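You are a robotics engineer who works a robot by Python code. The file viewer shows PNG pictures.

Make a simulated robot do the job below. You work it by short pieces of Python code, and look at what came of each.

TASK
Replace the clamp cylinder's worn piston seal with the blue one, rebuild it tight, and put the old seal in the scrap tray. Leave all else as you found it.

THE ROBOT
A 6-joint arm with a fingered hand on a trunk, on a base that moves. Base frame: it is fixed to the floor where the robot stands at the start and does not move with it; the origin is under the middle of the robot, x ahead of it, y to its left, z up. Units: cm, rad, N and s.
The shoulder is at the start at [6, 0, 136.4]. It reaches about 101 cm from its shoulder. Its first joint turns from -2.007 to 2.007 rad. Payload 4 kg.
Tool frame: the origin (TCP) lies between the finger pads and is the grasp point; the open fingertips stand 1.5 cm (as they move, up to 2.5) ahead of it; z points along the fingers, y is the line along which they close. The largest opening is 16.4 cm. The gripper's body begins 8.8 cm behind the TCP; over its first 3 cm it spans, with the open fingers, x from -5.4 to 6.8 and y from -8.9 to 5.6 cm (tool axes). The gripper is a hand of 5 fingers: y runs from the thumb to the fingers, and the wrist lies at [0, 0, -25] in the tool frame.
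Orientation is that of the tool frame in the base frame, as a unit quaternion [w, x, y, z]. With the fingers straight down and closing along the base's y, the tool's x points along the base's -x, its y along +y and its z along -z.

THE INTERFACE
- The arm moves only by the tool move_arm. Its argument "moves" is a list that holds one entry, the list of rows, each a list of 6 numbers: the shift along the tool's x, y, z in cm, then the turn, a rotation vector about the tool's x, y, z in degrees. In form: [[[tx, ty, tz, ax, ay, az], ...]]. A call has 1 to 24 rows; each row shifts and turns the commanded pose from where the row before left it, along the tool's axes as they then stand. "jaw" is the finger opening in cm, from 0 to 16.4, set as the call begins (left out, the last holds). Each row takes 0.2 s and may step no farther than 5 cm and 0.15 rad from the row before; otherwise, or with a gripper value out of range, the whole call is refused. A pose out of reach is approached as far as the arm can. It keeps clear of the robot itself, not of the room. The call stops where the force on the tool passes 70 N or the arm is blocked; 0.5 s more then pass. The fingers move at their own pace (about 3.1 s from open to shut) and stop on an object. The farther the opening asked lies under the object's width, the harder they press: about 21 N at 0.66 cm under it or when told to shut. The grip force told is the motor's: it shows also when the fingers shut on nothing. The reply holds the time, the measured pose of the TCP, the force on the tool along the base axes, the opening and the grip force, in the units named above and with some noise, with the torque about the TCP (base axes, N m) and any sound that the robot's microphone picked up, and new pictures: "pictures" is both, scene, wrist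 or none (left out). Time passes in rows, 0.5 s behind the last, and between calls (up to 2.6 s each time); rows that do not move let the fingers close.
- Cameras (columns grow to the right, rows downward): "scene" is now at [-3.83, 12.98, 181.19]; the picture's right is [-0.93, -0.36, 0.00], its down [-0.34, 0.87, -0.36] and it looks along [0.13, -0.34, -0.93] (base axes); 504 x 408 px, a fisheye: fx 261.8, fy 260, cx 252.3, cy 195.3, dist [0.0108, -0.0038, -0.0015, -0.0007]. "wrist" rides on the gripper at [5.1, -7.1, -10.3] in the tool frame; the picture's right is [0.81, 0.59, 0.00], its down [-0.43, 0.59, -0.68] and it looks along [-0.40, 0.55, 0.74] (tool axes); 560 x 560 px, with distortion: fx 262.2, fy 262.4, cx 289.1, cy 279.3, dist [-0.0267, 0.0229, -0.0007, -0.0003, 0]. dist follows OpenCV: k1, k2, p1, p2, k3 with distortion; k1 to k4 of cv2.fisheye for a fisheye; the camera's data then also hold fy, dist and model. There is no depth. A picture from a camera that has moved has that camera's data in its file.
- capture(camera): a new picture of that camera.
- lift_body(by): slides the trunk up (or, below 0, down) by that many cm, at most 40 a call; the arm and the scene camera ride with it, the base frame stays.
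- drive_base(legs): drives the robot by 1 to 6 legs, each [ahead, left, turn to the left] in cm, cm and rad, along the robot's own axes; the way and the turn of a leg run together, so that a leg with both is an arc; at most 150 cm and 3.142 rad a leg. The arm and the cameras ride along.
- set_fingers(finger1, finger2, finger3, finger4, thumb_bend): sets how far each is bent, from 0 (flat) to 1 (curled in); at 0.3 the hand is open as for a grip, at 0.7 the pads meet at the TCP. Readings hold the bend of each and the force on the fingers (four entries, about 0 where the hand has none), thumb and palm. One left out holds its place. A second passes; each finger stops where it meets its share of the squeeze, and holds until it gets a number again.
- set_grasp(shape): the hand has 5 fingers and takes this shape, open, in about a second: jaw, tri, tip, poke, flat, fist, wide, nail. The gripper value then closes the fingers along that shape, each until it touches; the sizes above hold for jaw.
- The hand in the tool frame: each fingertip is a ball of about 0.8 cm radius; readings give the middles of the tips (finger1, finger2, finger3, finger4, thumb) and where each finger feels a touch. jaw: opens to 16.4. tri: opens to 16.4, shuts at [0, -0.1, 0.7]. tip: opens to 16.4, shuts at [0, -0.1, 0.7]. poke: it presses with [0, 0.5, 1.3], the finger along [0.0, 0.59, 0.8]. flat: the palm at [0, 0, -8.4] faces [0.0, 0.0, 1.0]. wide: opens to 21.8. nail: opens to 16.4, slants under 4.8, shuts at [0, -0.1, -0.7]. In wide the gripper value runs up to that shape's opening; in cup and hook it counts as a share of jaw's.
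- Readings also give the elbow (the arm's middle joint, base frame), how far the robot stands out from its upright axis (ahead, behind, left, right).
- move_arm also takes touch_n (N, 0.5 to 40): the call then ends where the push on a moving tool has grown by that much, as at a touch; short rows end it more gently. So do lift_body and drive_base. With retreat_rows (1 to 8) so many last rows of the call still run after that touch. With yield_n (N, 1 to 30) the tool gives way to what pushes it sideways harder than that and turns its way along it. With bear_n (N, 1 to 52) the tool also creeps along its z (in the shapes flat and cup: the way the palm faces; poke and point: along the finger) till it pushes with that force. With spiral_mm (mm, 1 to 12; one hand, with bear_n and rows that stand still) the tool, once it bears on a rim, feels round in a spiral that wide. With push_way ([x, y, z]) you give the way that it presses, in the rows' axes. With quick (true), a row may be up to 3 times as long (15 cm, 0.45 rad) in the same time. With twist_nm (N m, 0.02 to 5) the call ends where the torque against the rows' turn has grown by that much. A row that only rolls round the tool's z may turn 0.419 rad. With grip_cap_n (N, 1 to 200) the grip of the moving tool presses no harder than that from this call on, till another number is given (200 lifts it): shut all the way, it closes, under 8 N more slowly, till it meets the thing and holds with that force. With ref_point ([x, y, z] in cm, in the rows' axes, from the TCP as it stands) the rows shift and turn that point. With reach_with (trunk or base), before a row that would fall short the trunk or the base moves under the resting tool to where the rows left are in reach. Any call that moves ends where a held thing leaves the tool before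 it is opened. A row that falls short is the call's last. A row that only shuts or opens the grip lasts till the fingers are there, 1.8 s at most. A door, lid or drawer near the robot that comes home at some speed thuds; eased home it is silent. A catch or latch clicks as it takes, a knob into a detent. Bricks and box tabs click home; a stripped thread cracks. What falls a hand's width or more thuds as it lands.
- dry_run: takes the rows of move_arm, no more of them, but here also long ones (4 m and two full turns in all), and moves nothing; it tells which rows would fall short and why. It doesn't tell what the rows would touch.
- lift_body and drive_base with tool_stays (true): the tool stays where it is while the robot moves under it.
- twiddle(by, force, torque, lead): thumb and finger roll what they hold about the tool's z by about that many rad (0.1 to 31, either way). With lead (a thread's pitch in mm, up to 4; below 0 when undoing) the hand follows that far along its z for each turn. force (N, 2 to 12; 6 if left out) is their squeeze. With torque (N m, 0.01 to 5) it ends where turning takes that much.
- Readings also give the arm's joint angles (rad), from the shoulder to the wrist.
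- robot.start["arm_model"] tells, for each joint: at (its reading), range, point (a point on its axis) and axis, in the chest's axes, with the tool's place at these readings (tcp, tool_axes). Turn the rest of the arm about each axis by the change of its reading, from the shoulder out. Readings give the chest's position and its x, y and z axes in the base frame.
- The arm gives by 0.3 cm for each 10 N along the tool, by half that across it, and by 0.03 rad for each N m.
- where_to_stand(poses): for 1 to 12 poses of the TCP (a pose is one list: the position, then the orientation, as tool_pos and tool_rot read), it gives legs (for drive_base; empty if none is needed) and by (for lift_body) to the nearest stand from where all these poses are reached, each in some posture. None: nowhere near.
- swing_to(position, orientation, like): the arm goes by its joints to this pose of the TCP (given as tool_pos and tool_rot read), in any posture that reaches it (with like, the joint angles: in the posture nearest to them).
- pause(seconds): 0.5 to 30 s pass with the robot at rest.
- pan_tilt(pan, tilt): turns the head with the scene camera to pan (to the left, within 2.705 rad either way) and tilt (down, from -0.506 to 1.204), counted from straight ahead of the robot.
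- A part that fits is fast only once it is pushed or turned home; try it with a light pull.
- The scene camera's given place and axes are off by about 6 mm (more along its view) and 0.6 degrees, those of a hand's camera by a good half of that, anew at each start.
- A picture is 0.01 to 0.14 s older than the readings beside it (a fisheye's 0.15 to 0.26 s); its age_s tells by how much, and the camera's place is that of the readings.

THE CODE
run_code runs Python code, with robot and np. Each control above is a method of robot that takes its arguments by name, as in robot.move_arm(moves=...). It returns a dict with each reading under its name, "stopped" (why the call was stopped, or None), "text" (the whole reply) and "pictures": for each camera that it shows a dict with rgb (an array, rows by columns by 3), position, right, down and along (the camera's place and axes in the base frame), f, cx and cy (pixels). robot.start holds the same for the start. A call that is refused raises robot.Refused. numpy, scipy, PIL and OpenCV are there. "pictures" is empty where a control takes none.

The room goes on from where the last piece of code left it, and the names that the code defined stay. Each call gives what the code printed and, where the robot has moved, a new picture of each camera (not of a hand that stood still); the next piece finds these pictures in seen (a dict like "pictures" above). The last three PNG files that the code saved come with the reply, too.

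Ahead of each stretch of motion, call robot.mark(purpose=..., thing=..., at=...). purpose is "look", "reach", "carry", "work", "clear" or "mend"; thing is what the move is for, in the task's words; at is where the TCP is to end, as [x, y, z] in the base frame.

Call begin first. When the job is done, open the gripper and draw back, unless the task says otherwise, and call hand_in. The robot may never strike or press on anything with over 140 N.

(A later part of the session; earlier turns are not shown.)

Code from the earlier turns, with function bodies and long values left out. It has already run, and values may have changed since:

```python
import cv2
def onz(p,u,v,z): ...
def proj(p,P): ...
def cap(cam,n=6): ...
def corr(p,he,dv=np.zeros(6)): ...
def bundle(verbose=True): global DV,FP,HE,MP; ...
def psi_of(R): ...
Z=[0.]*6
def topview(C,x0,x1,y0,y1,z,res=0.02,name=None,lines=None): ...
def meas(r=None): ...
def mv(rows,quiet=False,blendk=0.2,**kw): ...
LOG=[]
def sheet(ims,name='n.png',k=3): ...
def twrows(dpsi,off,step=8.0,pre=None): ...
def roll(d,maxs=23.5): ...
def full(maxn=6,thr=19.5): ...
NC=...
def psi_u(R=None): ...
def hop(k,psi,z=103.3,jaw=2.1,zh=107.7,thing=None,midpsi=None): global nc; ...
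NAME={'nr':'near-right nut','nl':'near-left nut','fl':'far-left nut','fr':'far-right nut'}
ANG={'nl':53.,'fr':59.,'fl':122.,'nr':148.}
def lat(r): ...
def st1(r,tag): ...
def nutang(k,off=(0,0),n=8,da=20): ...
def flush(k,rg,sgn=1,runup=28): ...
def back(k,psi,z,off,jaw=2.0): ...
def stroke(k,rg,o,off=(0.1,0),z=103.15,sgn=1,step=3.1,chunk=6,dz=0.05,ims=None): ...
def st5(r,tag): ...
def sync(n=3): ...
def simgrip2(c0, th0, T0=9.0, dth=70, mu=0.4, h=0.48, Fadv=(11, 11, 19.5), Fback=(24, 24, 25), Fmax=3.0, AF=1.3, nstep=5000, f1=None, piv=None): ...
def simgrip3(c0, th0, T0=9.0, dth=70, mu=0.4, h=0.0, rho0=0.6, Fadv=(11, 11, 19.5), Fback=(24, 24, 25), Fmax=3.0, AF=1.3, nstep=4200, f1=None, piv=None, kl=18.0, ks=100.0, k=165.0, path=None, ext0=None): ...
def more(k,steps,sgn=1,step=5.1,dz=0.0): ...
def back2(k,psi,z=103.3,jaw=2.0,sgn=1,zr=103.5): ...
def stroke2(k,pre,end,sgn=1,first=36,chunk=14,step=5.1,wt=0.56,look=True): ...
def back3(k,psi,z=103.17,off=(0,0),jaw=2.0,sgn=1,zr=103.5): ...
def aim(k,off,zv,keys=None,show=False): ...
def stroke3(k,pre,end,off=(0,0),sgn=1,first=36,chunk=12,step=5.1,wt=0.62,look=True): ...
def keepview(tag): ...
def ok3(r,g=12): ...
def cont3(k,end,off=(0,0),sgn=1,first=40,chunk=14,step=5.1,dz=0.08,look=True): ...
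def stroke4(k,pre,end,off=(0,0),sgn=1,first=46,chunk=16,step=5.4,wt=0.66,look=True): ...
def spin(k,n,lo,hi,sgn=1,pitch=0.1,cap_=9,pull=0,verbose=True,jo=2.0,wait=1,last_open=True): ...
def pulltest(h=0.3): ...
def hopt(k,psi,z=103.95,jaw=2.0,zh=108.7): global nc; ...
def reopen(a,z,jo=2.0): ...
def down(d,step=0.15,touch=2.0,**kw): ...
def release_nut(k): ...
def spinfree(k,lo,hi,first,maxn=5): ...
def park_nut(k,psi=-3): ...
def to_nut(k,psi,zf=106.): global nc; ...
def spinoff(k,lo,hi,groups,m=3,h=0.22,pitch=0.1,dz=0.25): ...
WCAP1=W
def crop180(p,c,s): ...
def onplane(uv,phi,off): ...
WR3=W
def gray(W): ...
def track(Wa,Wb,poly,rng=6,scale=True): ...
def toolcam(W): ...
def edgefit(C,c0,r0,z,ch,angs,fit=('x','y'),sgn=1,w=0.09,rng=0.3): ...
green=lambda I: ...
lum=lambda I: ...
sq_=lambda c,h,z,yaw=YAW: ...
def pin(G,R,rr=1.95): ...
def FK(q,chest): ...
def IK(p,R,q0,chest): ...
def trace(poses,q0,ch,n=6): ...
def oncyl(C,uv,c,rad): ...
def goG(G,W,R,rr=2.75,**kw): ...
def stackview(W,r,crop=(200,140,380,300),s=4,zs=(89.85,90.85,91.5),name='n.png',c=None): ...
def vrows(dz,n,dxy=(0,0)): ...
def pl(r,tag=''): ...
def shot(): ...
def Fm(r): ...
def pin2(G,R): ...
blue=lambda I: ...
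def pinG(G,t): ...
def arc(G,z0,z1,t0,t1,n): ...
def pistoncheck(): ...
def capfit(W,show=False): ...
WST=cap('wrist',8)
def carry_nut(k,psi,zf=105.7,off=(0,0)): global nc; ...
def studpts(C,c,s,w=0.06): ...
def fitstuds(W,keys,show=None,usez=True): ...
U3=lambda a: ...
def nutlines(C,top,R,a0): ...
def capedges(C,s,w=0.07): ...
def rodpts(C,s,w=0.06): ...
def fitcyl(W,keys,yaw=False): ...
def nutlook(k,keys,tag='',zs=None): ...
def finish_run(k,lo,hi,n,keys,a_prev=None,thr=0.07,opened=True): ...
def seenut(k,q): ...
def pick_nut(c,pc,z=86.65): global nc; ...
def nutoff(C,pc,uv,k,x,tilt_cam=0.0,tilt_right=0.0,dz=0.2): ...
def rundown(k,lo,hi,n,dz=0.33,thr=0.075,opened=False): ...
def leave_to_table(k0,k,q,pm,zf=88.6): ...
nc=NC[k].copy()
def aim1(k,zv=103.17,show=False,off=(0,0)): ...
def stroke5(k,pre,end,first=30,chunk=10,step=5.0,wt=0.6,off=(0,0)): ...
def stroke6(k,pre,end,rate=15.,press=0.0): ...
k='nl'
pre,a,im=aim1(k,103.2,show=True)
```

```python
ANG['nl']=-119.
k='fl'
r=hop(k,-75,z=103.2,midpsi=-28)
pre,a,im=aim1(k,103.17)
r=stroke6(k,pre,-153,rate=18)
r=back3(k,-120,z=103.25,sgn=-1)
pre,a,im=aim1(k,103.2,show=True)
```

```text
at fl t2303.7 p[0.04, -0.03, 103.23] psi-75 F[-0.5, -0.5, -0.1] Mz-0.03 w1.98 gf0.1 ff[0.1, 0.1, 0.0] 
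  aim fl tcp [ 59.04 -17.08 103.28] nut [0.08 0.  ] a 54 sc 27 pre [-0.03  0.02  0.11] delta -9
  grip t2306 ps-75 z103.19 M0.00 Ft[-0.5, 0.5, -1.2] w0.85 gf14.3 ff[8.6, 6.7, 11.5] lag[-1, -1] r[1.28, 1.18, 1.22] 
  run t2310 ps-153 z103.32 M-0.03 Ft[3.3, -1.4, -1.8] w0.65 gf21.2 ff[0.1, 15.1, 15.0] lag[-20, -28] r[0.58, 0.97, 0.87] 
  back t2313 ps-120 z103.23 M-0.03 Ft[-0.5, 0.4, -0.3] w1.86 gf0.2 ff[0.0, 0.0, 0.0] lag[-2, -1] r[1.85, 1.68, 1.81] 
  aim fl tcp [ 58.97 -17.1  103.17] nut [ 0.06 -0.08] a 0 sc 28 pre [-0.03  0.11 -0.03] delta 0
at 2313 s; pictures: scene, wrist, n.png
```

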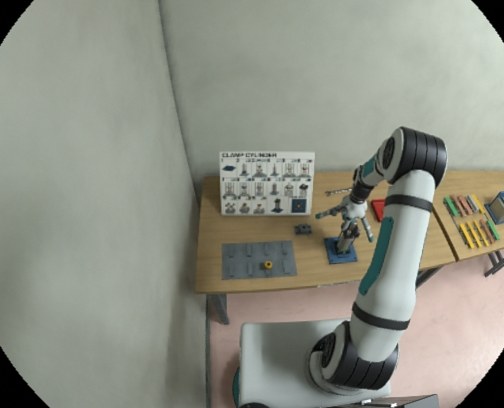

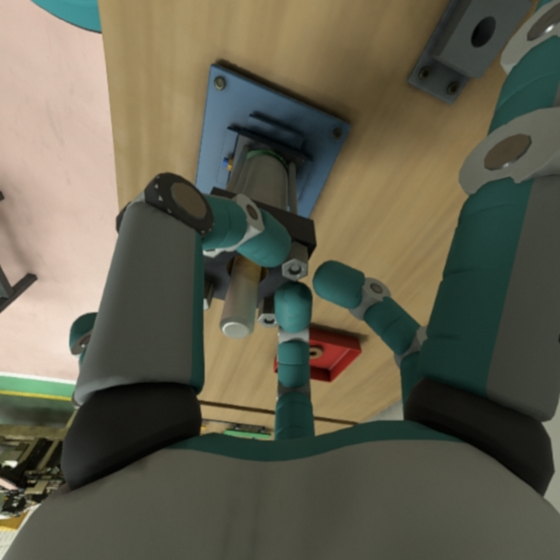

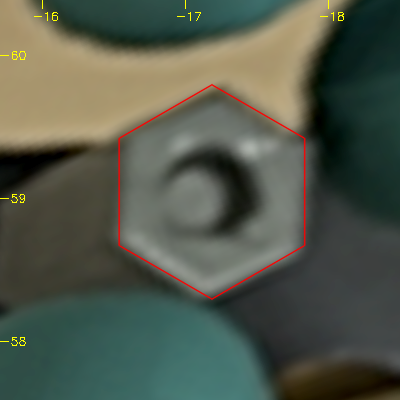

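```python
ANG['fl']=-3.
k='fr'
r=hop(k,-164,z=103.25,midpsi=-120)
pre,a,im=aim1(k,103.25)
r=stroke6(k,pre,-242,rate=18)
r=back3(k,-205,z=103.25,sgn=-1)
pre,a,im=aim1(k,103.2,show=True)
```

```text
at fr t2315.6 p[0.08, 0.18, 103.22] psi-164 F[0.0, -0.2, 0.2] Mz0.0 w1.96 gf0.0 ff[0.0, 0.0, 0.0] 
  aim fr tcp [ 59.27 -21.27 103.13] nut [0.02 0.08] a 24 sc 27 pre [ 0.    0.03 -0.12] delta -8
  grip t2318 ps-164 z103.48 M0.00 Ft[1.0, 0.1, -1.4] w0.74 gf14.8 ff[8.6, 8.2, 12.6] lag[-3, 1] r[1.23, 1.31, 1.08] 
  run t2321 ps-242 z103.42 M0.16 Ft[2.7, -0.6, -3.0] w0.68 gf21.2 ff[11.7, 19.5, 20.1] lag[-22, -25] r[1.32, 1.38, 1.08] 
  back t2325 ps-205 z103.10 M0.01 Ft[0.4, 1.1, 0.7] w2.01 gf0.0 ff[0.0, 0.1, 0.1] lag[-1, -2] r[1.76, 1.84, 1.81] 
  aim fr tcp [ 59.31 -21.44 103.1 ] nut [0.04 0.02] a 8 sc 28 pre [-0.04 -0.07 -0.1 ] delta 27
at 2325 s; pictures: scene, wrist, n.png
```

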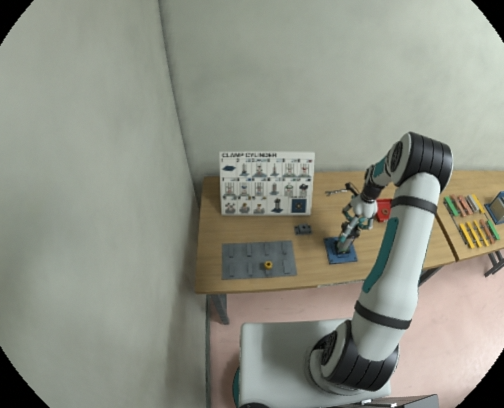

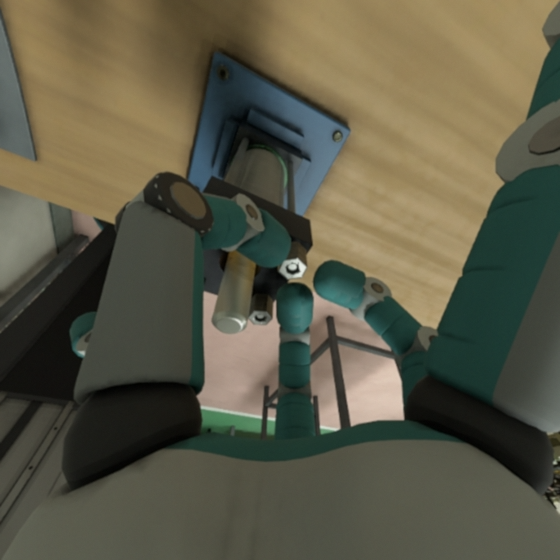

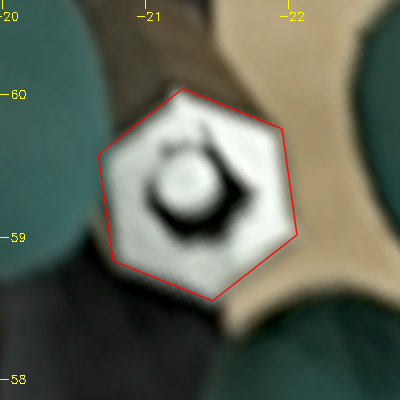

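```python
ANG['fr']=-52.
k='nl'
r=hop(k,-195,z=103.25,midpsi=-205)
pre,a,im=aim1(k,103.25)
r=stroke6(k,pre,-275,rate=18)
r=back3(k,-225,z=103.25,sgn=-1)
pre,a,im=aim1(k,103.2,show=True)
```

```text
at nl t2327.2 p[-0.03, -0.05, 103.17] psi165 F[-0.4, 0.1, 0.0] Mz-0.01 w2.05 gf0.0 ff[0.3, 0.1, 0.0] 
  aim nl tcp [ 54.65 -17.42 103.02] nut [-0.08  0.08] a 0 sc 27 pre [-0.04 -0.11 -0.15] delta -15
  grip t2330 ps-195 z103.27 M-0.03 Ft[-0.3, -0.7, -2.9] w0.7 gf17.5 ff[8.7, 9.3, 15.7] lag[3, 0] r[1.31, 1.17, 1.25] 
  run t2332 ps-275 z103.45 M0.16 Ft[1.5, -2.9, -4.1] w0.6 gf21.2 ff[14.2, 20.0, 20.7] lag[-26, -13] r[1.24, 1.34, 1.09] 
  back t2336 ps-225 z103.07 M0.02 Ft[0.3, 1.1, -0.4] w1.95 gf0.0 ff[0.0, 0.0, 0.0] lag[1, 3] r[1.69, 1.78, 1.74] 
  aim nl tcp [ 54.62 -17.28 103.19] nut [-0.14  0.1 ] a 0 sc 27 pre [-0.03  0.03 -0.01] delta 15
at 2336 s; pictures: scene, wrist, n.png
```

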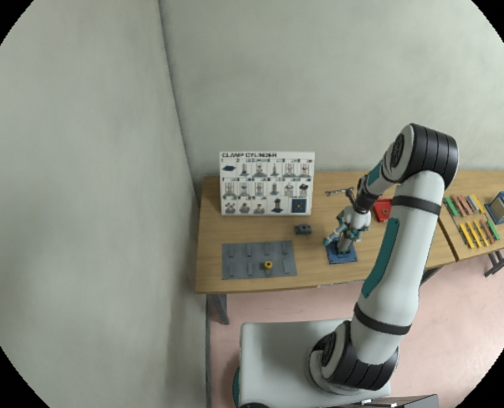

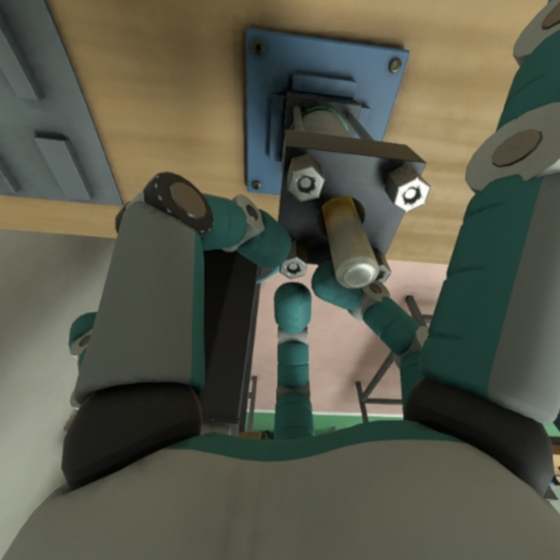

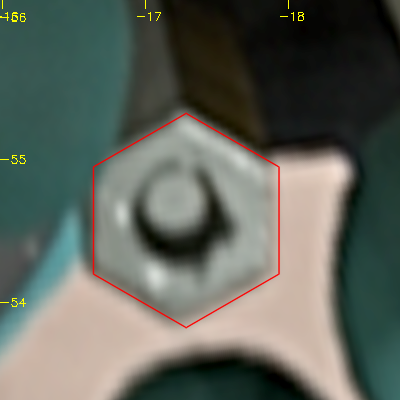

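```python
ANG['nl']=-120.
k='fl'
r=hop(k,-75,z=103.3,midpsi=-225)
pre,a,im=aim1(k,103.3)
r=stroke6(k,pre,-153,rate=18)
r=back3(k,-95,z=103.25,sgn=-1)
pre,a,im=aim1(k,103.2,show=True)
```

```text
at fl t2340.9 p[0.0, -0.03, 103.4] psi-75 F[0.3, -0.2, 1.1] Mz-0.02 w2.15 gf0.0 ff[0.0, 0.0, 0.0] 
  aim fl tcp [ 59.09 -17.05 103.22] nut [0.02 0.08] a 54 sc 27 pre [ 0.05 -0.07 -0.08] delta -9
  grip t2343 ps-75 z103.37 M0.00 Ft[-0.1, -0.0, -2.3] w0.65 gf20.9 ff[12.1, 12.4, 20.0] lag[1, 3] r[1.39, 1.32, 1.05] 
  run t2345 ps-153 z103.45 M0.12 Ft[2.8, -1.8, -4.9] w0.65 gf21.2 ff[13.9, 17.8, 19.6] lag[-21, -14] r[1.26, 1.51, 1.05] 
  back t2349 ps-95 z103.12 M0.01 Ft[-1.0, 0.1, 0.5] w2.0 gf0.1 ff[0.0, 0.1, 0.1] lag[-1, 0] r[1.79, 1.9, 1.79] 
  aim fl tcp [ 58.93 -17.17 103.02] nut [-0.12  0.02] a 48 sc 27 pre [ 0.08 -0.07 -0.15] delta -23
at 2349 s; pictures: scene, wrist, n.png
```

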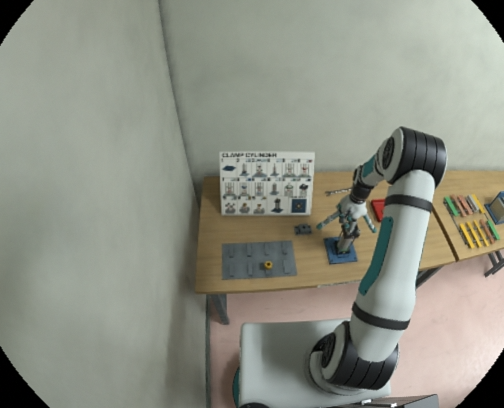

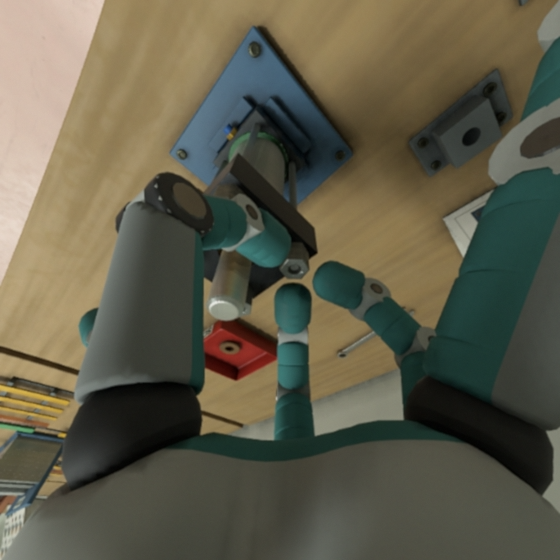

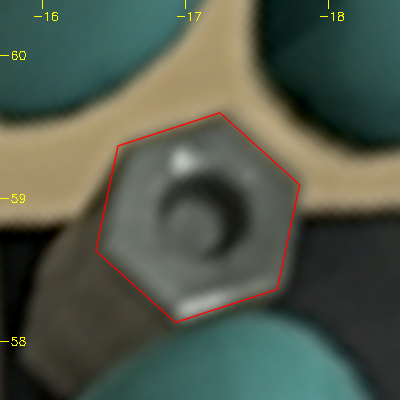

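```python
ANG['fl']=-12.
out=[];last=None
for tag,r in LOG:
    if r['time_s']<560 or r['time_s']>1130: continue
    p,R=meas(r);kk=min(NC,key=lambda k:np.linalg.norm(NC[k]-p[:2]))
    if np.linalg.norm(NC[kk]-p[:2])>1 or r['grasp_force']<5: continue
    t=r['time_s']
    if t<880 and kk!='fl': continue
    if last is None or t-last[0]>4 or kk!=last[1] or tag=='grip': out.append(f"\n{kk} t{t:.0f} z{p[2]:.2f}:")
    out.append(f" [{psi_of(R):.0f} M{-r['moment'][2]*100:.0f} g{r['grasp_force']:.0f} w{r['grip_width']*100:.0f} L{sum(lat(r))}]");last=(t,kk)
s=''.join(out);print(len(s));print(s[:9000])
```

```text
1697

fl t566 z103.18: [-143 M2 g21 w58 L10] [-119 M8 g22 w58 L31] [-111 M16 g21 w58 L33] [-103 M18 g21 w55 L30] [-91 M8 g21 w55 L6]
fl t578 z103.25: [-143 M4 g21 w93 L4] [-111 M1 g21 w92 L1] [-77 M2 g21 w92 L-2]
fr t886 z103.32: [-96 M-0 g15 w73 L-3] [-63 M8 g21 w62 L25] [-51 M17 g21 w63 L31] [-39 M12 g22 w62 L29] [-27 M3 g21 w69 L-39]
fr t900 z103.24: [122 M-0 g16 w77 L-4] [168 M13 g20 w75 L30] [179 M20 g21 w73 L22] [-170 M20 g21 w62 L17] [-162 M-1 g7 w0 L-50]
fr t913 z103.35: [121 M3 g18 w65 L-1] [170 M12 g22 w63 L32] [-167 M13 g21 w58 L22] [-161 M26 g21 w60 L24] [-157 M56 g21 w60 L34] [-153 M75 g21 w57 L43] [-150 M102 g21 w62 L50] [-163 M15 g21 w63 L9]
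nl t934 z103.85: [165 M-0 g9 w97 L1]
nl t939 z103.87: [165 M-0 g6 w96 L6]
nl t962 z104.16: [165 M6 g7 w121 L4] [165 M-0 g10 w122 L0]
nr t988 z103.95: [-106 M2 g9 w98 L5]
fl t1012 z104.02: [-76 M2 g6 w88 L3]
fr t1023 z103.28: [-73 M-1 g21 w77 L-6] [-37 M9 g22 w71 L31] [-29 M8 g22 w72 L3] [-21 M13 g21 w72 L9] [-13 M17 g21 w71 L13] [-7 M20 g21 w73 L-3]
fr t1034 z103.30: [-97 M-0 g17 w86 L0] [-51 M13 g21 w74 L24] [-37 M14 g21 w73 L-6] [-23 M8 g21 w78 L-7] [-11 M10 g21 w72 L3]
fr t1045 z103.44: [-97 M4 g21 w68 L0] [-51 M18 g21 w61 L25] [-37 M14 g21 w68 L25] [-23 M13 g21 w67 L16] [-11 M14 g21 w67 L11]
fr t1057 z103.45: [-97 M-1 g18 w72 L1] [-53 M14 g21 w68 L28] [-39 M9 g21 w67 L3] [-25 M6 g21 w67 L-5] [-11 M9 g21 w67 L-4]
fr t1068 z103.42: [-96 M-0 g17 w61 L1] [-51 M6 g21 w61 L4] [-11 M2 g21 w61 L4]
fr t1084 z104.05: [-16 M-2 g6 w94 L9]
fr t1088 z104.00: [-16 M-0 g6 w89 L6]
fr t1092 z104.06: [-16 M4 g9 w94 L14]
fr t1106 z104.05: [-16 M-0 g9 w91 L1] [-16 M2 g9 w89 L-7]
fr t1120 z104.15: [-16 M5 g6 w113 L0] [-16 M-0 g9 w109 L-10]
at 2349 s; pictures: none, as the robot has not moved
```

```python
k='fr'
r=hop(k,-13,z=103.3,midpsi=-95)
pre,a,im=aim1(k,103.3)
r=stroke6(k,pre,-99,rate=18)
r=back3(k,-55,z=103.4,sgn=-1)
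pre,a,im=aim1(k,103.2,show=True)
```

```text
at fr t2352.7 p[-0.03, 0.02, 103.23] psi-13 F[0.7, -0.1, 0.1] Mz0.0 w2.01 gf0.2 ff[0.4, 0.1, 0.0] 
  aim fr tcp [ 59.27 -21.5  103.19] nut [-0.04 -0.16] a 8 sc 25 pre [ 0.04 -0.05 -0.11] delta -21
  grip t2355 ps-13 z103.48 M-0.05 Ft[0.3, -2.0, -3.7] w0.58 gf17.7 ff[8.0, 10.1, 16.4] lag[3, -1] r[1.29, 1.24, 1.21] 
  run t2358 ps-99 z103.44 M0.19 Ft[1.9, -1.2, -6.3] w0.55 gf21.2 ff[14.7, 20.4, 20.8] lag[-25, -10] r[1.32, 1.3, 1.08] 
  back t2361 ps-55 z103.39 M0.00 Ft[0.3, -0.1, -0.0] w2.04 gf0.1 ff[0.1, 0.0, 0.0] lag[-2, -1] r[1.76, 1.91, 1.77] 
  aim fr tcp [ 59.32 -21.53 103.27] nut [-0.02 -0.08] a 56 sc 25 pre [ 0.1  -0.02  0.07] delta 9
at 2361 s; pictures: scene, wrist, n.png
```

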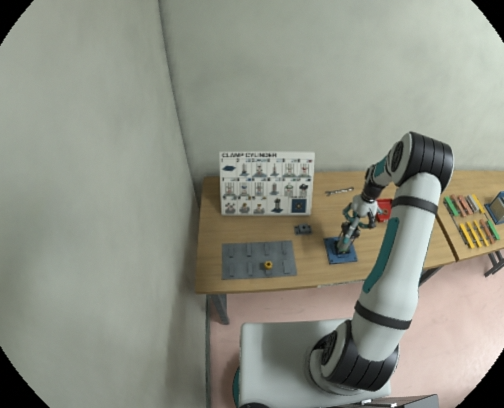

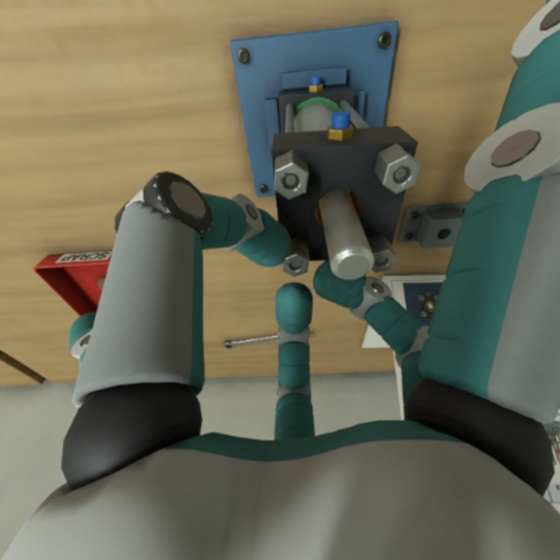

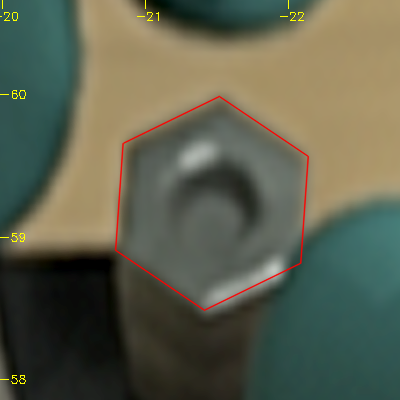

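```python
ANG['fr']=-64.
robot.mark(purpose='work',thing=NAME[k]+' (test that it is tight)',at=[float(nc[0]),float(nc[1]),103.3])
r=mv([[pre[0],pre[1],0,0,0,7]],quiet=True,blendk=0)
r=mv([Z]*9,jaw=0.0,grip_cap_n=200,quiet=True,blendk=0);st1(r,'grip');r=full(3,19.5)
w=r['grip_width'];dz=float(np.interp(w,[0.45,0.55,0.66,0.75,0.85,0.95],[0.2,0.15,0.1,0.04,-0.08,-0.16]))
r=mv(twrows(32,(0,0),6.5,pre=[0,0,dz]),quiet=True,blendk=0);st1(r,'run')
for i in range(3):
    if -r['moment'][2]>0.165 or not ok3(r,8): break
    r=mv(twrows(6,(0,0),6.5),quiet=True,blendk=0);st1(r,'tw')
r=back3(k,-55,z=103.45,sgn=1)
pre,a,im=aim1(k,103.2,show=True)
```

```text
grip t2364 ps-62 z103.41 M-0.05 Ft[0.1, 1.7, -1.3] w0.6 gf21.0 ff[12.7, 12.0, 18.4] lag[-2, 3] r[1.35, 1.25, 1.16] 
  run t2366 ps-30 z103.41 M-0.11 Ft[0.5, -0.7, -5.4] w0.59 gf21.0 ff[14.4, 12.8, 22.8] lag[11, 11] r[1.32, 1.26, 1.11] 
  tw t2366 ps-24 z103.42 M-0.11 Ft[1.1, -0.4, -5.1] w0.61 gf21.0 ff[14.0, 13.1, 22.6] lag[7, 1] r[1.24, 1.22, 1.14] 
  tw t2367 ps-18 z103.43 M-0.15 Ft[-0.6, -2.3, -3.8] w0.62 gf20.8 ff[13.6, 13.4, 23.1] lag[7, 10] r[1.24, 1.27, 1.14] 
  tw t2368 ps-12 z103.41 M-0.18 Ft[-0.3, 0.4, -5.3] w0.59 gf21.4 ff[16.7, 13.1, 21.6] lag[4, 10] r[1.29, 1.27, 1.14] 
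  back t2371 ps-55 z103.36 M0.02 Ft[0.4, 0.0, -0.7] w2.04 gf0.3 ff[0.0, 0.0, 0.0] lag[1, 1] r[1.84, 1.87, 1.78] 
  aim fr tcp [ 59.38 -21.4  103.43] nut [0.12 0.08] a 10 sc 26 pre [0.08 0.05 0.15] delta -5
at 2371 s; pictures: scene, wrist, n.png
```

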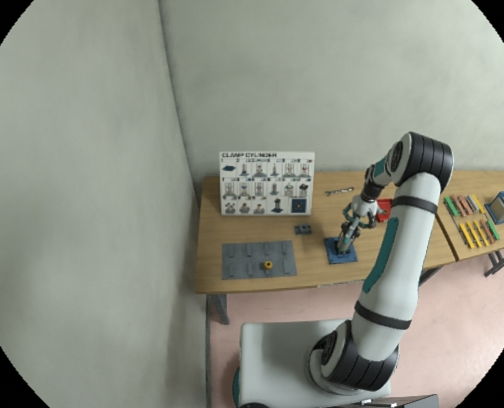

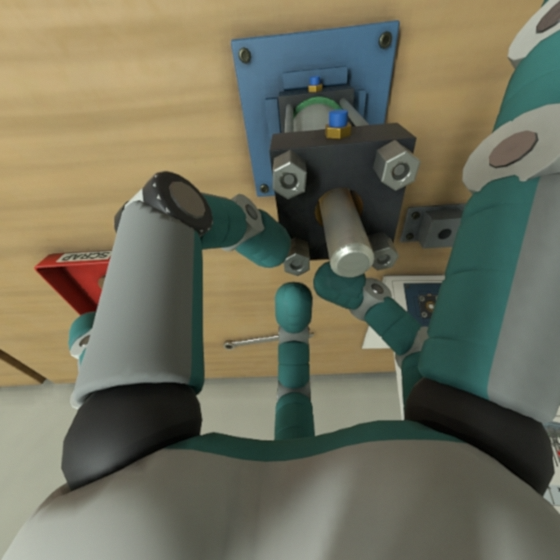

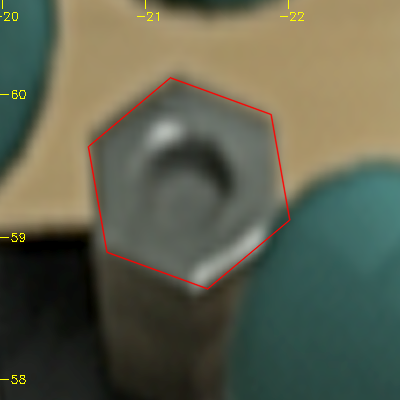

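```python
ANG['fr']=-50.
for tag,r in LOG:
    t=r['time_s']
    if 190<t<395 or 675<t<745:
        p,R=meas(r);kk=min(NC,key=lambda k:np.linalg.norm(NC[k]-p[:2]));ft=np.array(r['fingertips'])
        print(tag,kk,f"t{t:.0f} z{p[2]:.2f} ps{psi_of(R):.0f} M{r['moment'][2]:.2f} F{np.round(r['force'],0).tolist()} w{r['grip_width']} g{r['grasp_force']} ff{[round(x) for x in r['finger forces'][:5]]} r{np.hypot(ft[[1,2,4],0],ft[[1,2,4],1]).round(1).tolist()} z{ft[4,2]:.1f}",(r['stopped'] or '')[:30])
```

```text
F[-1.0, -0.0, 3.0] w0.59 g20.3 ff[0, 0, 0, 0, 0] r[0.9, 0.8, 0.4] z0.3 stopped in row 5: the force on
hold nr t328 z104.96 ps-49 M0.02 F[1.0, -0.0, 3.0] w0.59 g21.1 ff[0, 0, 0, 0, 0] r[0.9, 0.8, 0.4] z0.3 
dn nr t330 z105.25 ps-49 M-0.03 F[-0.0, 2.0, 10.0] w0.0 g8.2 ff[0, 23, 0, 0, 0] r[0.6, 1.0, 0.7] z0.6 
ld nr t331 z105.17 ps-49 M0.02 F[-0.0, 2.0, 17.0] w0.0 g18.2 ff[0, 0, 0, 0, 0] r[0.6, 0.9, 0.6] z0.6 
ld nr t332 z105.15 ps-49 M0.00 F[-0.0, 3.0, 22.0] w0.0 g21.3 ff[0, 0, 0, 0, 0] r[0.6, 0.9, 0.6] z0.6 
ld nr t333 z105.14 ps-49 M0.04 F[-0.0, 3.0, 31.0] w0.0 g20.8 ff[0, 65, 0, 0, 0] r[0.6, 0.9, 0.7] z0.7 
ld nr t334 z105.13 ps-49 M0.03 F[-1.0, 2.0, 38.0] w0.0 g21.5 ff[0, 70, 0, 0, 0] r[0.6, 0.9, 0.7] z0.7 
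ld nr t335 z105.07 ps-49 M0.06 F[-1.0, 1.0, 46.0] w0.0 g20.6 ff[0, 76, 0, 0, 0] r[0.6, 0.9, 0.7] z0.7 
tw nr t336 z105.01 ps-25 M-0.09 F[-1.0, 4.0, 46.0] w0.0 g21.1 ff[0, 68, 1, 0, 0] r[0.4, 0.7, 0.6] z0.7 
hold nr t336 z105.00 ps-25 M-0.04 F[0.0, 4.0, 45.0] w0.0 g20.8 ff[0, 74, 2, 0, 0] r[0.4, 0.7, 0.6] z0.7 
open nr t339 z105.14 ps-43 M-0.05 F[0.0, 0.0, -0.0] w1.93 g0.1 ff[0, 0, 0, 0, 0] r[1.8, 1.8, 1.8] z0.8 
down nr t341 z103.67 ps-44 M0.01 F[1.0, 1.0, 6.0] w1.96 g0.1 ff[0, 0, 1, 0, 0] r[1.8, 1.7, 1.8] z0.8 
cap7 nr t343 z103.94 ps-44 M0.00 F[-3.0, 1.0, 3.0] w0.0 g6.6 ff[8, 7, 9, 9, 7] r[0.8, 1.1, 0.8] z0.6 
tw nr t344 z103.95 ps-32 M-0.23 F[-4.0, 0.0, 4.0] w0.0 g7.0 ff[10, 8, 12, 10, 9] r[0.8, 1.0, 0.8] z0.7 
tw nr t345 z103.98 ps-21 M-0.54 F[-3.0, -1.0, 4.0] w0.0 g6.8 ff[12, 11, 23, 9, 9] r[1.0, 1.2, 0.8] z0.7 
open nr t348 z103.98 ps-41 M0.00 F[-0.0, 1.0, -0.0] w2.13 g0.0 ff[0, 0, 0, 0, 0] r[1.8, 1.9, 1.8] z0.7 
down nr t349 z103.63 ps-50 M0.03 F[1.0, 0.0, 5.0] w2.13 g0.0 ff[0, 0, 0, 0, 0] r[1.8, 1.7, 1.8] z0.7 
cap7 nr t350 z103.91 ps-50 M0.01 F[-2.0, -2.0, 4.0] w0.0 g6.1 ff[5, 8, 6, 6, 6] r[1.1, 1.0, 0.6] z0.7 
cap10 nr t351 z103.94 ps-50 M0.00 F[-2.0, -4.0, 6.0] w0.0 g9.6 ff[10, 12, 11, 10, 12] r[1.2, 0.9, 0.5] z0.6 
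tw nr t352 z104.07 ps-32 M-0.02 F[-3.0, -4.0, 4.0] w0.0 g10.1 ff[0, 12, 12, 0, 0] r[1.2, 1.1, 0.4] z0.6 
back nr t354 z104.00 ps-38 M0.02 F[2.0, 2.0, -2.0] w0.0 g10.6 ff[0, 13, 12, 14, 0] r[1.2, 1.2, 0.2] z0.5 
open nr t355 z104.18 ps-36 M0.00 F[1.0, -0.0, -0.0] w2.25 g0.1 ff[0, 0, 0, 0, 0] r[2.0, 2.0, 1.9] z0.6 
hover nr t365 z108.75 ps-172 M-0.01 F[0.0, -0.0, -0.0] w2.74 g1.1 ff[0, 0, 0, 0, 0] r[1.7, 1.8, 2.2] z0.6 
down nr t368 z104.02 ps-174 M-0.03 F[-0.0, 0.0, -0.0] w2.34 g0.1 ff[0, 0, 0, 0, 0] r[2.0, 1.9, 1.9] z0.6 
grip nr t369 z103.82 ps-174 M0.06 F[-1.0, 1.0, 0.0] w1.3 g14.3 ff[0, 7, 6, 0, 12] r[1.2, 1.1, 1.3] z0.5 
tw nr t371 z103.85 ps-132 M-0.09 F[-1.0, -1.0, -0.0] w1.41 g17.6 ff[0, 7, 9, 0, 10] r[1.2, 1.3, 1.3] z0.5 
open nr t373 z103.83 ps-136 M0.02 F[-0.0, 1.0, -0.0] w2.74 g0.1 ff[0, 0, 0, 0, 0] r[2.1, 2.1, 2.2] z0.7 
down nl t377 z103.73 ps-47 M0.00 F[0.0, 0.0, 0.0] w2.74 g0.0 ff[0, 0, 0, 0, 0] r[2.1, 2.1, 2.2] z0.7 
grip nl t379 z103.75 ps-47 M-0.02 F[2.0, 2.0, 0.0] w1.5 g21.2 ff[0, 10, 10, 0, 12] r[1.3, 1.3, 0.6] z0.2 
tw nl t380 z103.75 ps-23 M-0.15 F[-1.0, 1.0, -1.0] w1.43 g20.7 ff[0, 11, 14, 0, 16] r[1.2, 1.4, 0.7] z0.4 
tw nl t381 z103.81 ps-7 M-0.08 F[2.0, 1.0, 0.0] w1.46 g21.2 ff[0, 14, 10, 0, 14] r[1.6, 1.1, 0.8] z0.3 
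open nl t383 z103.83 ps-7 M-0.01 F[0.0, 0.0, -0.0] w3.03 g0.1 ff[0, 0, 0, 0, 0] r[2.2, 2.3, 2.2] z0.6 
mid nl t384 z104.38 ps-24 M-0.02 F[0.0, 1.0, 0.0] w3.01 g0.1 ff[0, 0, 0, 0, 0] r[2.2, 2.3, 2.3] z0.6 
nail nl t389 z104.37 ps-24 M0.00 F[1.0, -0.0, 1.0] w2.39 g0.0 ff[0, 0, 0, 0, 0] r[2.0, 2.1, 2.1] z-0.7 
down nl t391 z103.25 ps-54 M0.00 F[-0.0, 0.0, 0.0] w2.39 g0.0 ff[0, 0, 0, 0, 0] r[2.0, 2.1, 2.1] z-0.7 
grip nl t392 z103.29 ps-54 M-0.03 F[-2.0, -0.0, 1.0] w1.01 g9.7 ff[0, 6, 4, 0, 9] r[1.2, 1.3, 1.2] z-0.8 
low nl t393 z102.99 ps-54 M0.01 F[-0.0, 0.0, 2.0] w1.56 g0.0 ff[0, 0, 1, 0, 0] r[1.4, 1.5, 1.5] z-0.8 
grip nl t395 z103.15 ps-54 M-0.01 F[1.0, -0.0, 1.0] w0.96 g4.6 ff[0, 3, 4, 0, 5] r[1.2, 1.3, 1.3] z-0.8 
down nl t677 z103.95 ps-62 M-0.02 F[0.0, 1.0, -0.0] w2.28 g0.0 ff[0, 0, 0, 0, 0] r[1.9, 1.9, 1.9] z0.6 
grip nl t679 z103.91 ps-62 M-0.02 F[-0.0, 1.0, 0.0] w0.91 g6.1 ff[5, 6, 6, 5, 6] r[1.2, 1.4, 1.2] z0.7 
cap10 nl t680 z103.80 ps-62 M0.02 F[-0.0, 1.0, -0.0] w0.97 g9.6 ff[8, 8, 9, 8, 8] r[1.2, 1.4, 1.2] z0.6 
tw nl t681 z103.78 ps-52 M-0.07 F[-3.0, -1.0, 0.0] w0.99 g10.1 ff[8, 8, 10, 11, 10] r[1.2, 1.4, 1.2] z0.6 
cap15 nl t682 z103.83 ps-53 M-0.08 F[0.0, 0.0, -3.0] w0.92 g15.1 ff[12, 12, 15, 16, 13] r[1.2, 1.4, 1.0] z0.6 
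tw nl t683 z104.03 ps-45 M-0.09 F[0.0, 0.0, -2.0] w0.91 g15.2 ff[10, 10, 13, 16, 11] r[0.8, 1.0, 0.7] z0.4 
open nl t687 z103.91 ps-62 M0.01 F[0.0, 1.0, 1.0] w2.65 g0.0 ff[0, 0, 0, 1, 0] r[2.1, 2.0, 2.1] z0.6 
back nl t688 z103.88 ps-71 M0.05 F[0.0, 2.0, 1.0] w2.31 g8.3 ff[4, 3, 3, 3, 2] r[1.3, 1.3, 1.4] z0.4 
grip nl t689 z103.88 ps-71 M0.05 F[-1.0, 2.0, 0.0] w2.23 g11.1 ff[8, 6, 6, 5, 5] r[1.3, 1.2, 1.3] z0.2 
tw nl t691 z103.88 ps-43 M-0.11 F[-1.0, 1.0, 0.0] w2.26 g11.3 ff[7, 6, 6, 8, 6] r[1.4, 1.2, 1.3] z0.2 
tw nl t692 z103.81 ps-36 M-0.47 F[-2.0, 1.0, -1.0] w2.26 g20.8 ff[16, 14, 16, 25, 13] r[1.1, 1.1, 1.3] z0.3 
open nl t694 z103.98 ps-71 M0.06 F[-0.0, 2.0, -0.0] w2.57 g0.1 ff[2, 1, 1, 0, 1] r[1.4, 1.4, 1.4] z0.3 
open nl t696 z104.53 ps-65 M0.01 F[1.0, -1.0, -0.0] w3.23 g0.0 ff[0, 0, 0, 0, 0] r[1.7, 1.7, 1.7] z0.3 
down nl t697 z103.80 ps-69 M0.04 F[0.0, -0.0, -0.0] w3.23 g0.1 ff[0, 0, 0, 0, 0] r[2.1, 2.1, 2.3] z0.6 
grip nl t699 z103.85 ps-69 M0.00 F[-2.0, -0.0, 2.0] w0.87 g20.8 ff[16, 16, 19, 19, 15] r[0.8, 1.0, 0.8] z0.4 
tw nl t701 z103.89 ps-54 M-0.06 F[-2.0, 2.0, 3.0] w0.86 g20.9 ff[17, 18, 20, 20, 14] r[0.9, 1.0, 0.7] z0.4 
tw nl t702 z104.31 ps-42 M-0.19 F[-6.0, 2.0, 12.0] w0.92 g20.6 ff[16, 17, 22, 20, 34] r[0.8, 1.1, 0.6] z0.4 
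open nl t705 z104.12 ps-60 M-0.05 F[-2.0, -0.0, -0.0] w2.55 g0.1 ff[0, 0, 0, 0, 0] r[2.1, 2.0, 2.1] z0.7 
down nl t706 z103.66 ps-72 M0.00 F[1.0, -0.0, 1.0] w2.52 g0.0 ff[0, 0, 0, 0, 0] r[2.1, 2.0, 2.1] z0.7 
grip nl t708 z104.19 ps-71 M0.06 F[-2.0, -2.0, 3.0] w0.01 g10.0 ff[8, 11, 12, 12, 13] r[1.1, 1.0, 0.6] z0.6 stopped in row 3: the force on
open nl t711 z104.10 ps-71 M-0.04 F[0.0, 0.0, 0.0] w2.64 g0.0 ff[0, 0, 0, 0, 0] r[2.1, 2.2, 2.2] z0.6 
down nl t712 z103.89 ps-75 M0.03 F[1.0, 1.0, 1.0] w2.68 g0.1 ff[0, 0, 1, 0, 0] r[2.1, 2.2, 2.2] z0.6 
grip nl t713 z103.87 ps-75 M0.07 F[-1.0, 1.0, -0.0] w0.81 g10.8 ff[11, 13, 10, 10, 11] r[1.4, 1.3, 1.1] z0.6 
tw nl t714 z103.90 ps-51 M-0.09 F[-1.0, -1.0, 2.0] w0.69 g11.3 ff[10, 10, 12, 12, 9] r[1.3, 1.4, 1.1] z0.6 
tw nl t715 z103.91 ps-41 M-0.08 F[-2.0, 1.0, -0.0] w0.71 g12.9 ff[10, 10, 12, 14, 12] r[0.9, 1.2, 0.9] z0.5 
open nl t718 z104.15 ps-59 M0.02 F[-1.0, 0.0, 0.0] w2.61 g0.2 ff[0, 0, 0, 0, 0] r[2.0, 2.2, 2.0] z0.6 
down nl t719 z103.93 ps-70 M0.02 F[0.0, 1.0, 2.0] w3.0 g0.1 ff[0, 0, 0, 2, 0] r[2.2, 2.3, 2.2] z0.6 
grip nl t720 z103.89 ps-70 M0.03 F[-0.0, 1.0, -0.0] w2.03 g3.1 ff[2, 1, 1, 1, 0] r[1.3, 1.5, 1.5] z0.5 
tw nl t722 z103.84 ps-50 M-0.11 F[-0.0, 2.0, 0.0] w1.93 g20.9 ff[15, 14, 15, 15, 8] r[1.1, 1.1, 0.9] z0.1 
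hold nl t723 z103.99 ps-50 M0.02 F[-3.0, 2.0, 6.0] w1.88 g20.7 ff[14, 14, 12, 13, 21] r[1.1, 1.0, 0.7] z0.1 
hold nl t724 z104.01 ps-50 M-0.02 F[-3.0, 1.0, 6.0] w1.82 g21.0 ff[15, 15, 12, 14, 20] r[1.1, 1.2, 0.7] z0.1 
hold nl t726 z104.02 ps-50 M0.00 F[-2.0, 2.0, 6.0] w1.82 g20.7 ff[14, 14, 13, 15, 18] r[1.1, 1.2, 0.7] z0.1 
up nl t729 z105.33 ps-59 M0.00 F[0.0, -0.0, 1.0] w2.99 g0.1 ff[0, 0, 0, 0, 0] r[2.3, 2.3, 2.2] z0.7 
tip nl t733 z105.53 ps-52 M-0.03 F[0.0, -0.0, -1.0] w2.41 g0.1 ff[0, 0, 0, 0, 0] r[1.8, 1.9, 2.2] z0.6 
down nl t735 z103.73 ps-64 M0.01 F[0.0, -0.0, -0.0] w2.08 g0.1 ff[0, 0, 0, 0, 0] r[1.9, 1.9, 1.9] z0.7 
grip nl t738 z103.98 ps-64 M-0.04 F[1.0, 1.0, -1.0] w0.87 g14.6 ff[0, 10, 9, 0, 12] r[1.2, 1.3, 1.1] z0.6 
fast nl t739 z103.96 ps7 M-0.12 F[3.0, 0.0, -1.0] w0.93 g20.9 ff[0, 14, 9, 0, 18] r[1.3, 1.1, 1.1] z0.5 
up nl t742 z104.43 ps-26 M0.01 F[-1.0, 0.0, 1.0] w2.44 g0.2 ff[0, 0, 0, 0, 0] r[1.9, 2.0, 2.0] z0.7
at 2371 s; pictures: none, as the robot has not moved
```

```python
W=cap('wrist',12);C=corr(W,HE)
a_=onz(C,226,345,85.3);b_=onz(C,311,334,85.3);print(a_,b_,np.linalg.norm(a_-b_))
x0,x1=min(a_[0],b_[0])-4,max(a_[0],b_[0])+4;y0,y1=min(a_[1],b_[1])-3,max(a_[1],b_[1])+3
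cands=[]
for kk,v in list(globals().items()):
    if isinstance(v,dict) and 'rgb' in v and 'position' in v and v['rgb'].shape[0]==560 and kk[0]=='W':
        Cx_=corr(v,HE)
        for nm,q in(('a',a_),('b',b_)):
            d=q-Cx_['position']
            if d@Cx_['along']>5:
                uv=proj(Cx_,q)[0]
                if 5<uv[0]<555 and 5<uv[1]<400: cands.append((round(np.linalg.norm(d),1),kk,nm,uv.round().tolist()))
print(sorted(cands)[:25])
```

```text
[ 94.47456213 -34.39677038  85.3       ] [ 91.04155202 -18.09148255  85.3       ] 16.662771973606322
[(np.float64(40.4), 'WT', 'a', [101.0, 397.0]), (np.float64(44.3), 'WB3', 'b', [527.0, 143.0]), (np.float64(44.6), 'W0', 'b', [215.0, 311.0]), (np.float64(44.7), 'WH5', 'b', [215.0, 309.0]), (np.float64(44.9), 'WH3', 'b', [215.0, 309.0]), (np.float64(44.9), 'WH4', 'b', [216.0, 309.0]), (np.float64(47.4), 'WCAP0', 'b', [98.0, 295.0]), (np.float64(47.4), 'WH2', 'b', [220.0, 291.0]), (np.float64(48.9), 'WS4', 'a', [532.0, 137.0]), (np.float64(49.3), 'W', 'b', [311.0, 334.0]), (np.float64(49.3), 'Wx', 'b', [193.0, 312.0]), (np.float64(49.4), 'Wa', 'b', [396.0, 300.0]), (np.float64(49.5), 'WS2', 'a', [533.0, 138.0]), (np.float64(49.6), 'Wb', 'b', [320.0, 330.0]), (np.float64(49.7), 'WB5', 'a', [538.0, 147.0]), (np.float64(49.7), 'WB6', 'a', [538.0, 147.0]), (np.float64(49.9), 'WS3', 'a', [522.0, 129.0]), (np.float64(50.0), 'WS7', 'a', [524.0, 131.0]), (np.float64(50.2), 'WS8', 'a', [523.0, 131.0]), (np.float64(50.2), 'WS9', 'a', [523.0, 131.0]), (np.float64(50.4), 'WS1', 'a', [518.0, 119.0]), (np.float64(50.5), 'W6', 'b', [104.0, 293.0]), (np.float64(50.6), 'W8', 'b', [89.0, 286.0]), (np.float64(51.1), 'W5', 'b', [129.0, 305.0]), (np.float64(51.4), 'WB4', 'a', [507.0, 108.0])]
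at 2371 s; pictures: none, as the robot has not moved
```

```python
ims=[topview(corr(v,HE),87,99,-38,-14,85.3,res=0.035) for v in (WCAP1,WR3,WST,W)]
ims=[i[:340,:685] for i in ims]
sheet(ims,'a.png',2)
```

```text
at 2371 s; pictures: a.png
```

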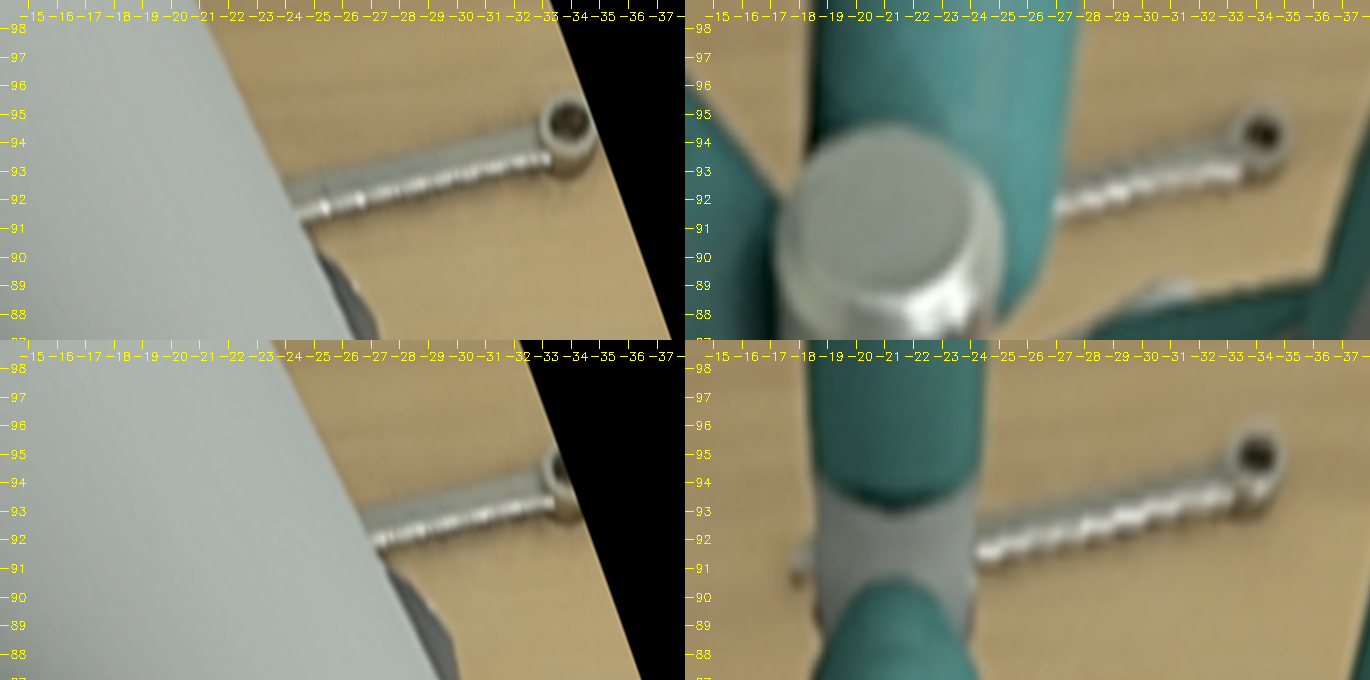

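```python
def stroke7(k,pre,end,n=3,press=0.0):
    robot.mark(purpose='work',thing=NAME[k]+' (tighten)',at=[float(nc[0]),float(nc[1]),103.3])
    r=mv([list(pre)+[0,0,0]]+[Z]*9,jaw=0.0,grip_cap_n=200,quiet=True,blendk=0);st1(r,'grip')
    if not(r['grasp_force']>3 and sorted(r['finger forces'][i] for i in(1,2,4))[1]>2) or r['stopped'] or r['grip_width']<0.42: return r
    w=r['grip_width'];dz=float(np.interp(w,[0.45,0.55,0.66,0.75,0.85,0.95],[0.25,0.22,0.15,0.05,-0.08,-0.16]))+press
    if r['grasp_force']<12:
        r=mv([[0,0,min(dz,0)/2-0.02,0,0,1.0]]*2+[Z]*4,quiet=True,blendk=0);st1(r,'free');dz=max(dz,0)+0.06
    r=full(3,19.5)
    d=psi_u()-end
    try:
        r=mv([[0,0,dz,0,0,0]]+[[0,0,0,0,0,d/n]]*n,quiet=True,blendk=0,quick=True)
    except robot.Refused as e:
        print('refused',e);n=int(np.ceil(d/25.5))
        r=mv([[0,0,dz,0,0,0]]+[[0,0,0,0,0,d/n]]*n,quiet=True,blendk=0,quick=True)
    st1(r,'run');print('     time',r['time_s'],LOG[-2][1]['time_s'])
    return r
k='fr'
robot.mark(purpose='reach',thing=NAME[k],at=[float(nc[0]),float(nc[1]),103.3])
r=mv(roll(-12-psi_u(),22),quiet=True,blendk=0)
pre,a,im=aim1(k,103.28)
r=stroke7(k,pre,-97,n=2)
r=back3(k,-55,z=103.4,sgn=-1)
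pre,a,im=aim1(k,103.2,show=True)
```

```text
aim fr tcp [ 59.27 -21.36 103.36] nut [-0.04  0.08] a 4 sc 26 pre [0.06 0.05 0.08] delta -16
  grip t2374 ps-12 z103.32 M-0.01 Ft[-2.2, 1.5, -1.2] w0.74 gf20.9 ff[12.2, 12.4, 17.9] lag[4, 4] r[1.29, 1.21, 1.12] 
refused row 2 steps farther than a row can; nothing moved
  run t2375 ps-97 z103.37 M0.06 Ft[1.8, -2.6, -3.6] w0.68 gf20.8 ff[12.3, 17.9, 18.1] lag[-34, -20] r[1.1, 1.46, 1.12] 
     time 2375.0 2373.5
  back t2378 ps-55 z103.42 M-0.02 Ft[-0.7, -0.0, 0.6] w1.94 gf0.0 ff[0.0, 0.0, 0.0] lag[0, 2] r[1.73, 1.82, 1.8] 
  aim fr tcp [ 59.28 -21.37 103.33] nut [0.04 0.04] a 8 sc 24 pre [0.01 0.04 0.13] delta -3
at 2379 s; pictures: scene, wrist, n.png
```

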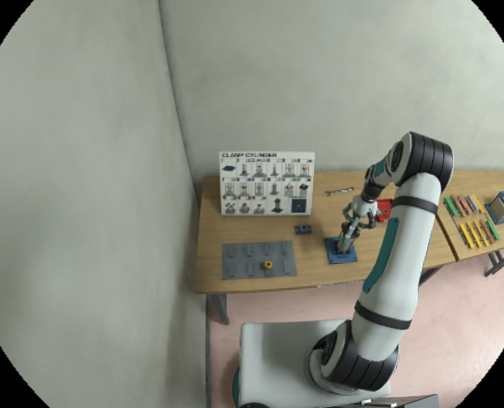

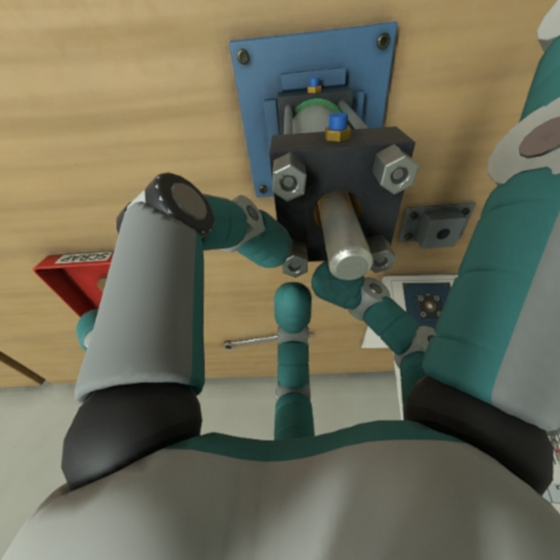

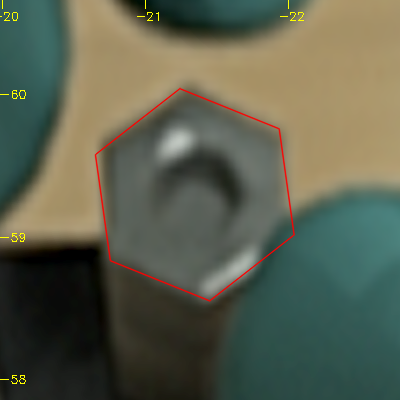

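```python
robot.mark(purpose='reach',thing=NAME[k],at=[float(nc[0]),float(nc[1]),103.3])
r=mv(roll(-12-psi_u(),22),quiet=True,blendk=0)
pre,a,im=aim1(k,103.42)
r=stroke6(k,pre,-99,rate=14,press=0.05)
r=back3(k,-55,z=103.4,sgn=-1)
pre,a,im=aim1(k,103.2,show=True)
```

```text
aim fr tcp [ 59.34 -21.44 103.33] nut [ 0.02 -0.04] a 4 sc 24 pre [ 0.07  0.01 -0.09] delta -16
  grip t2382 ps-12 z103.45 M-0.01 Ft[-0.1, 0.7, 0.0] w0.55 gf14.6 ff[9.0, 9.7, 14.0] lag[3, 1] r[1.23, 1.2, 1.26] 
  run t2385 ps-99 z103.40 M0.03 Ft[2.2, -0.5, -2.9] w0.53 gf20.5 ff[0.1, 19.8, 18.8] lag[22, -12] r[0.45, 1.56, 1.01] 
  back t2388 ps-55 z103.36 M0.00 Ft[0.5, -0.2, -0.1] w2.01 gf0.0 ff[0.0, 0.0, 0.0] lag[-2, -3] r[1.66, 1.83, 1.79] 
  aim fr tcp [ 59.33 -21.38 103.31] nut [ 0.12 -0.02] a 4 sc 24 pre [-0.04  0.02  0.11] delta 1
at 2388 s; pictures: scene, wrist, n.png
```

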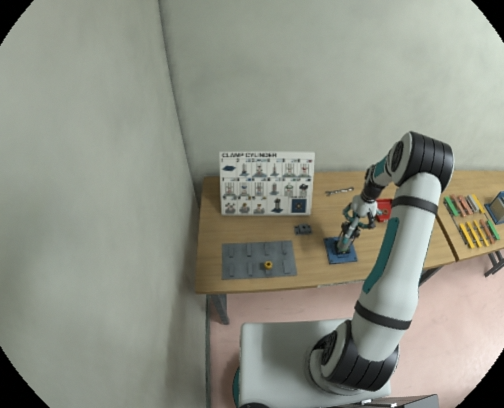

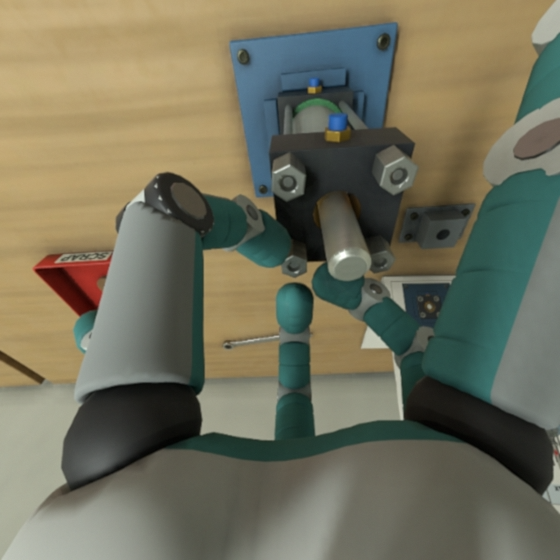

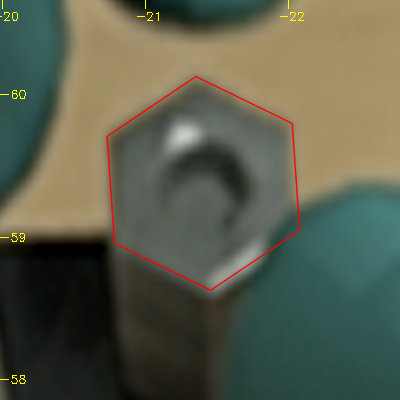

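```python
ANG['fr']=-56.
print([k for k in W.keys()])
ims=[]
for nm in ['W3','W4','W5','W6','W7','W8','W9','Wa','Wb','Ca','Cb','Cref']:
    v=globals()[nm];im=cv2.resize(v['rgb'][110:340,170:440],None,fx=1.35,fy=1.35,interpolation=cv2.INTER_CUBIC).copy()
    cv2.putText(im,nm+' '+str(v.get('time_s','')),(5,20),0,0.7,(255,255,0),2);ims.append(im)
sheet(ims,'a.png',4)
```

```text
['position', 'right', 'down', 'along', 'f', 'cx', 'cy', 'fy', 'dist', 'model', 'age_s', 'rgb']
at 2388 s; pictures: a.png
```

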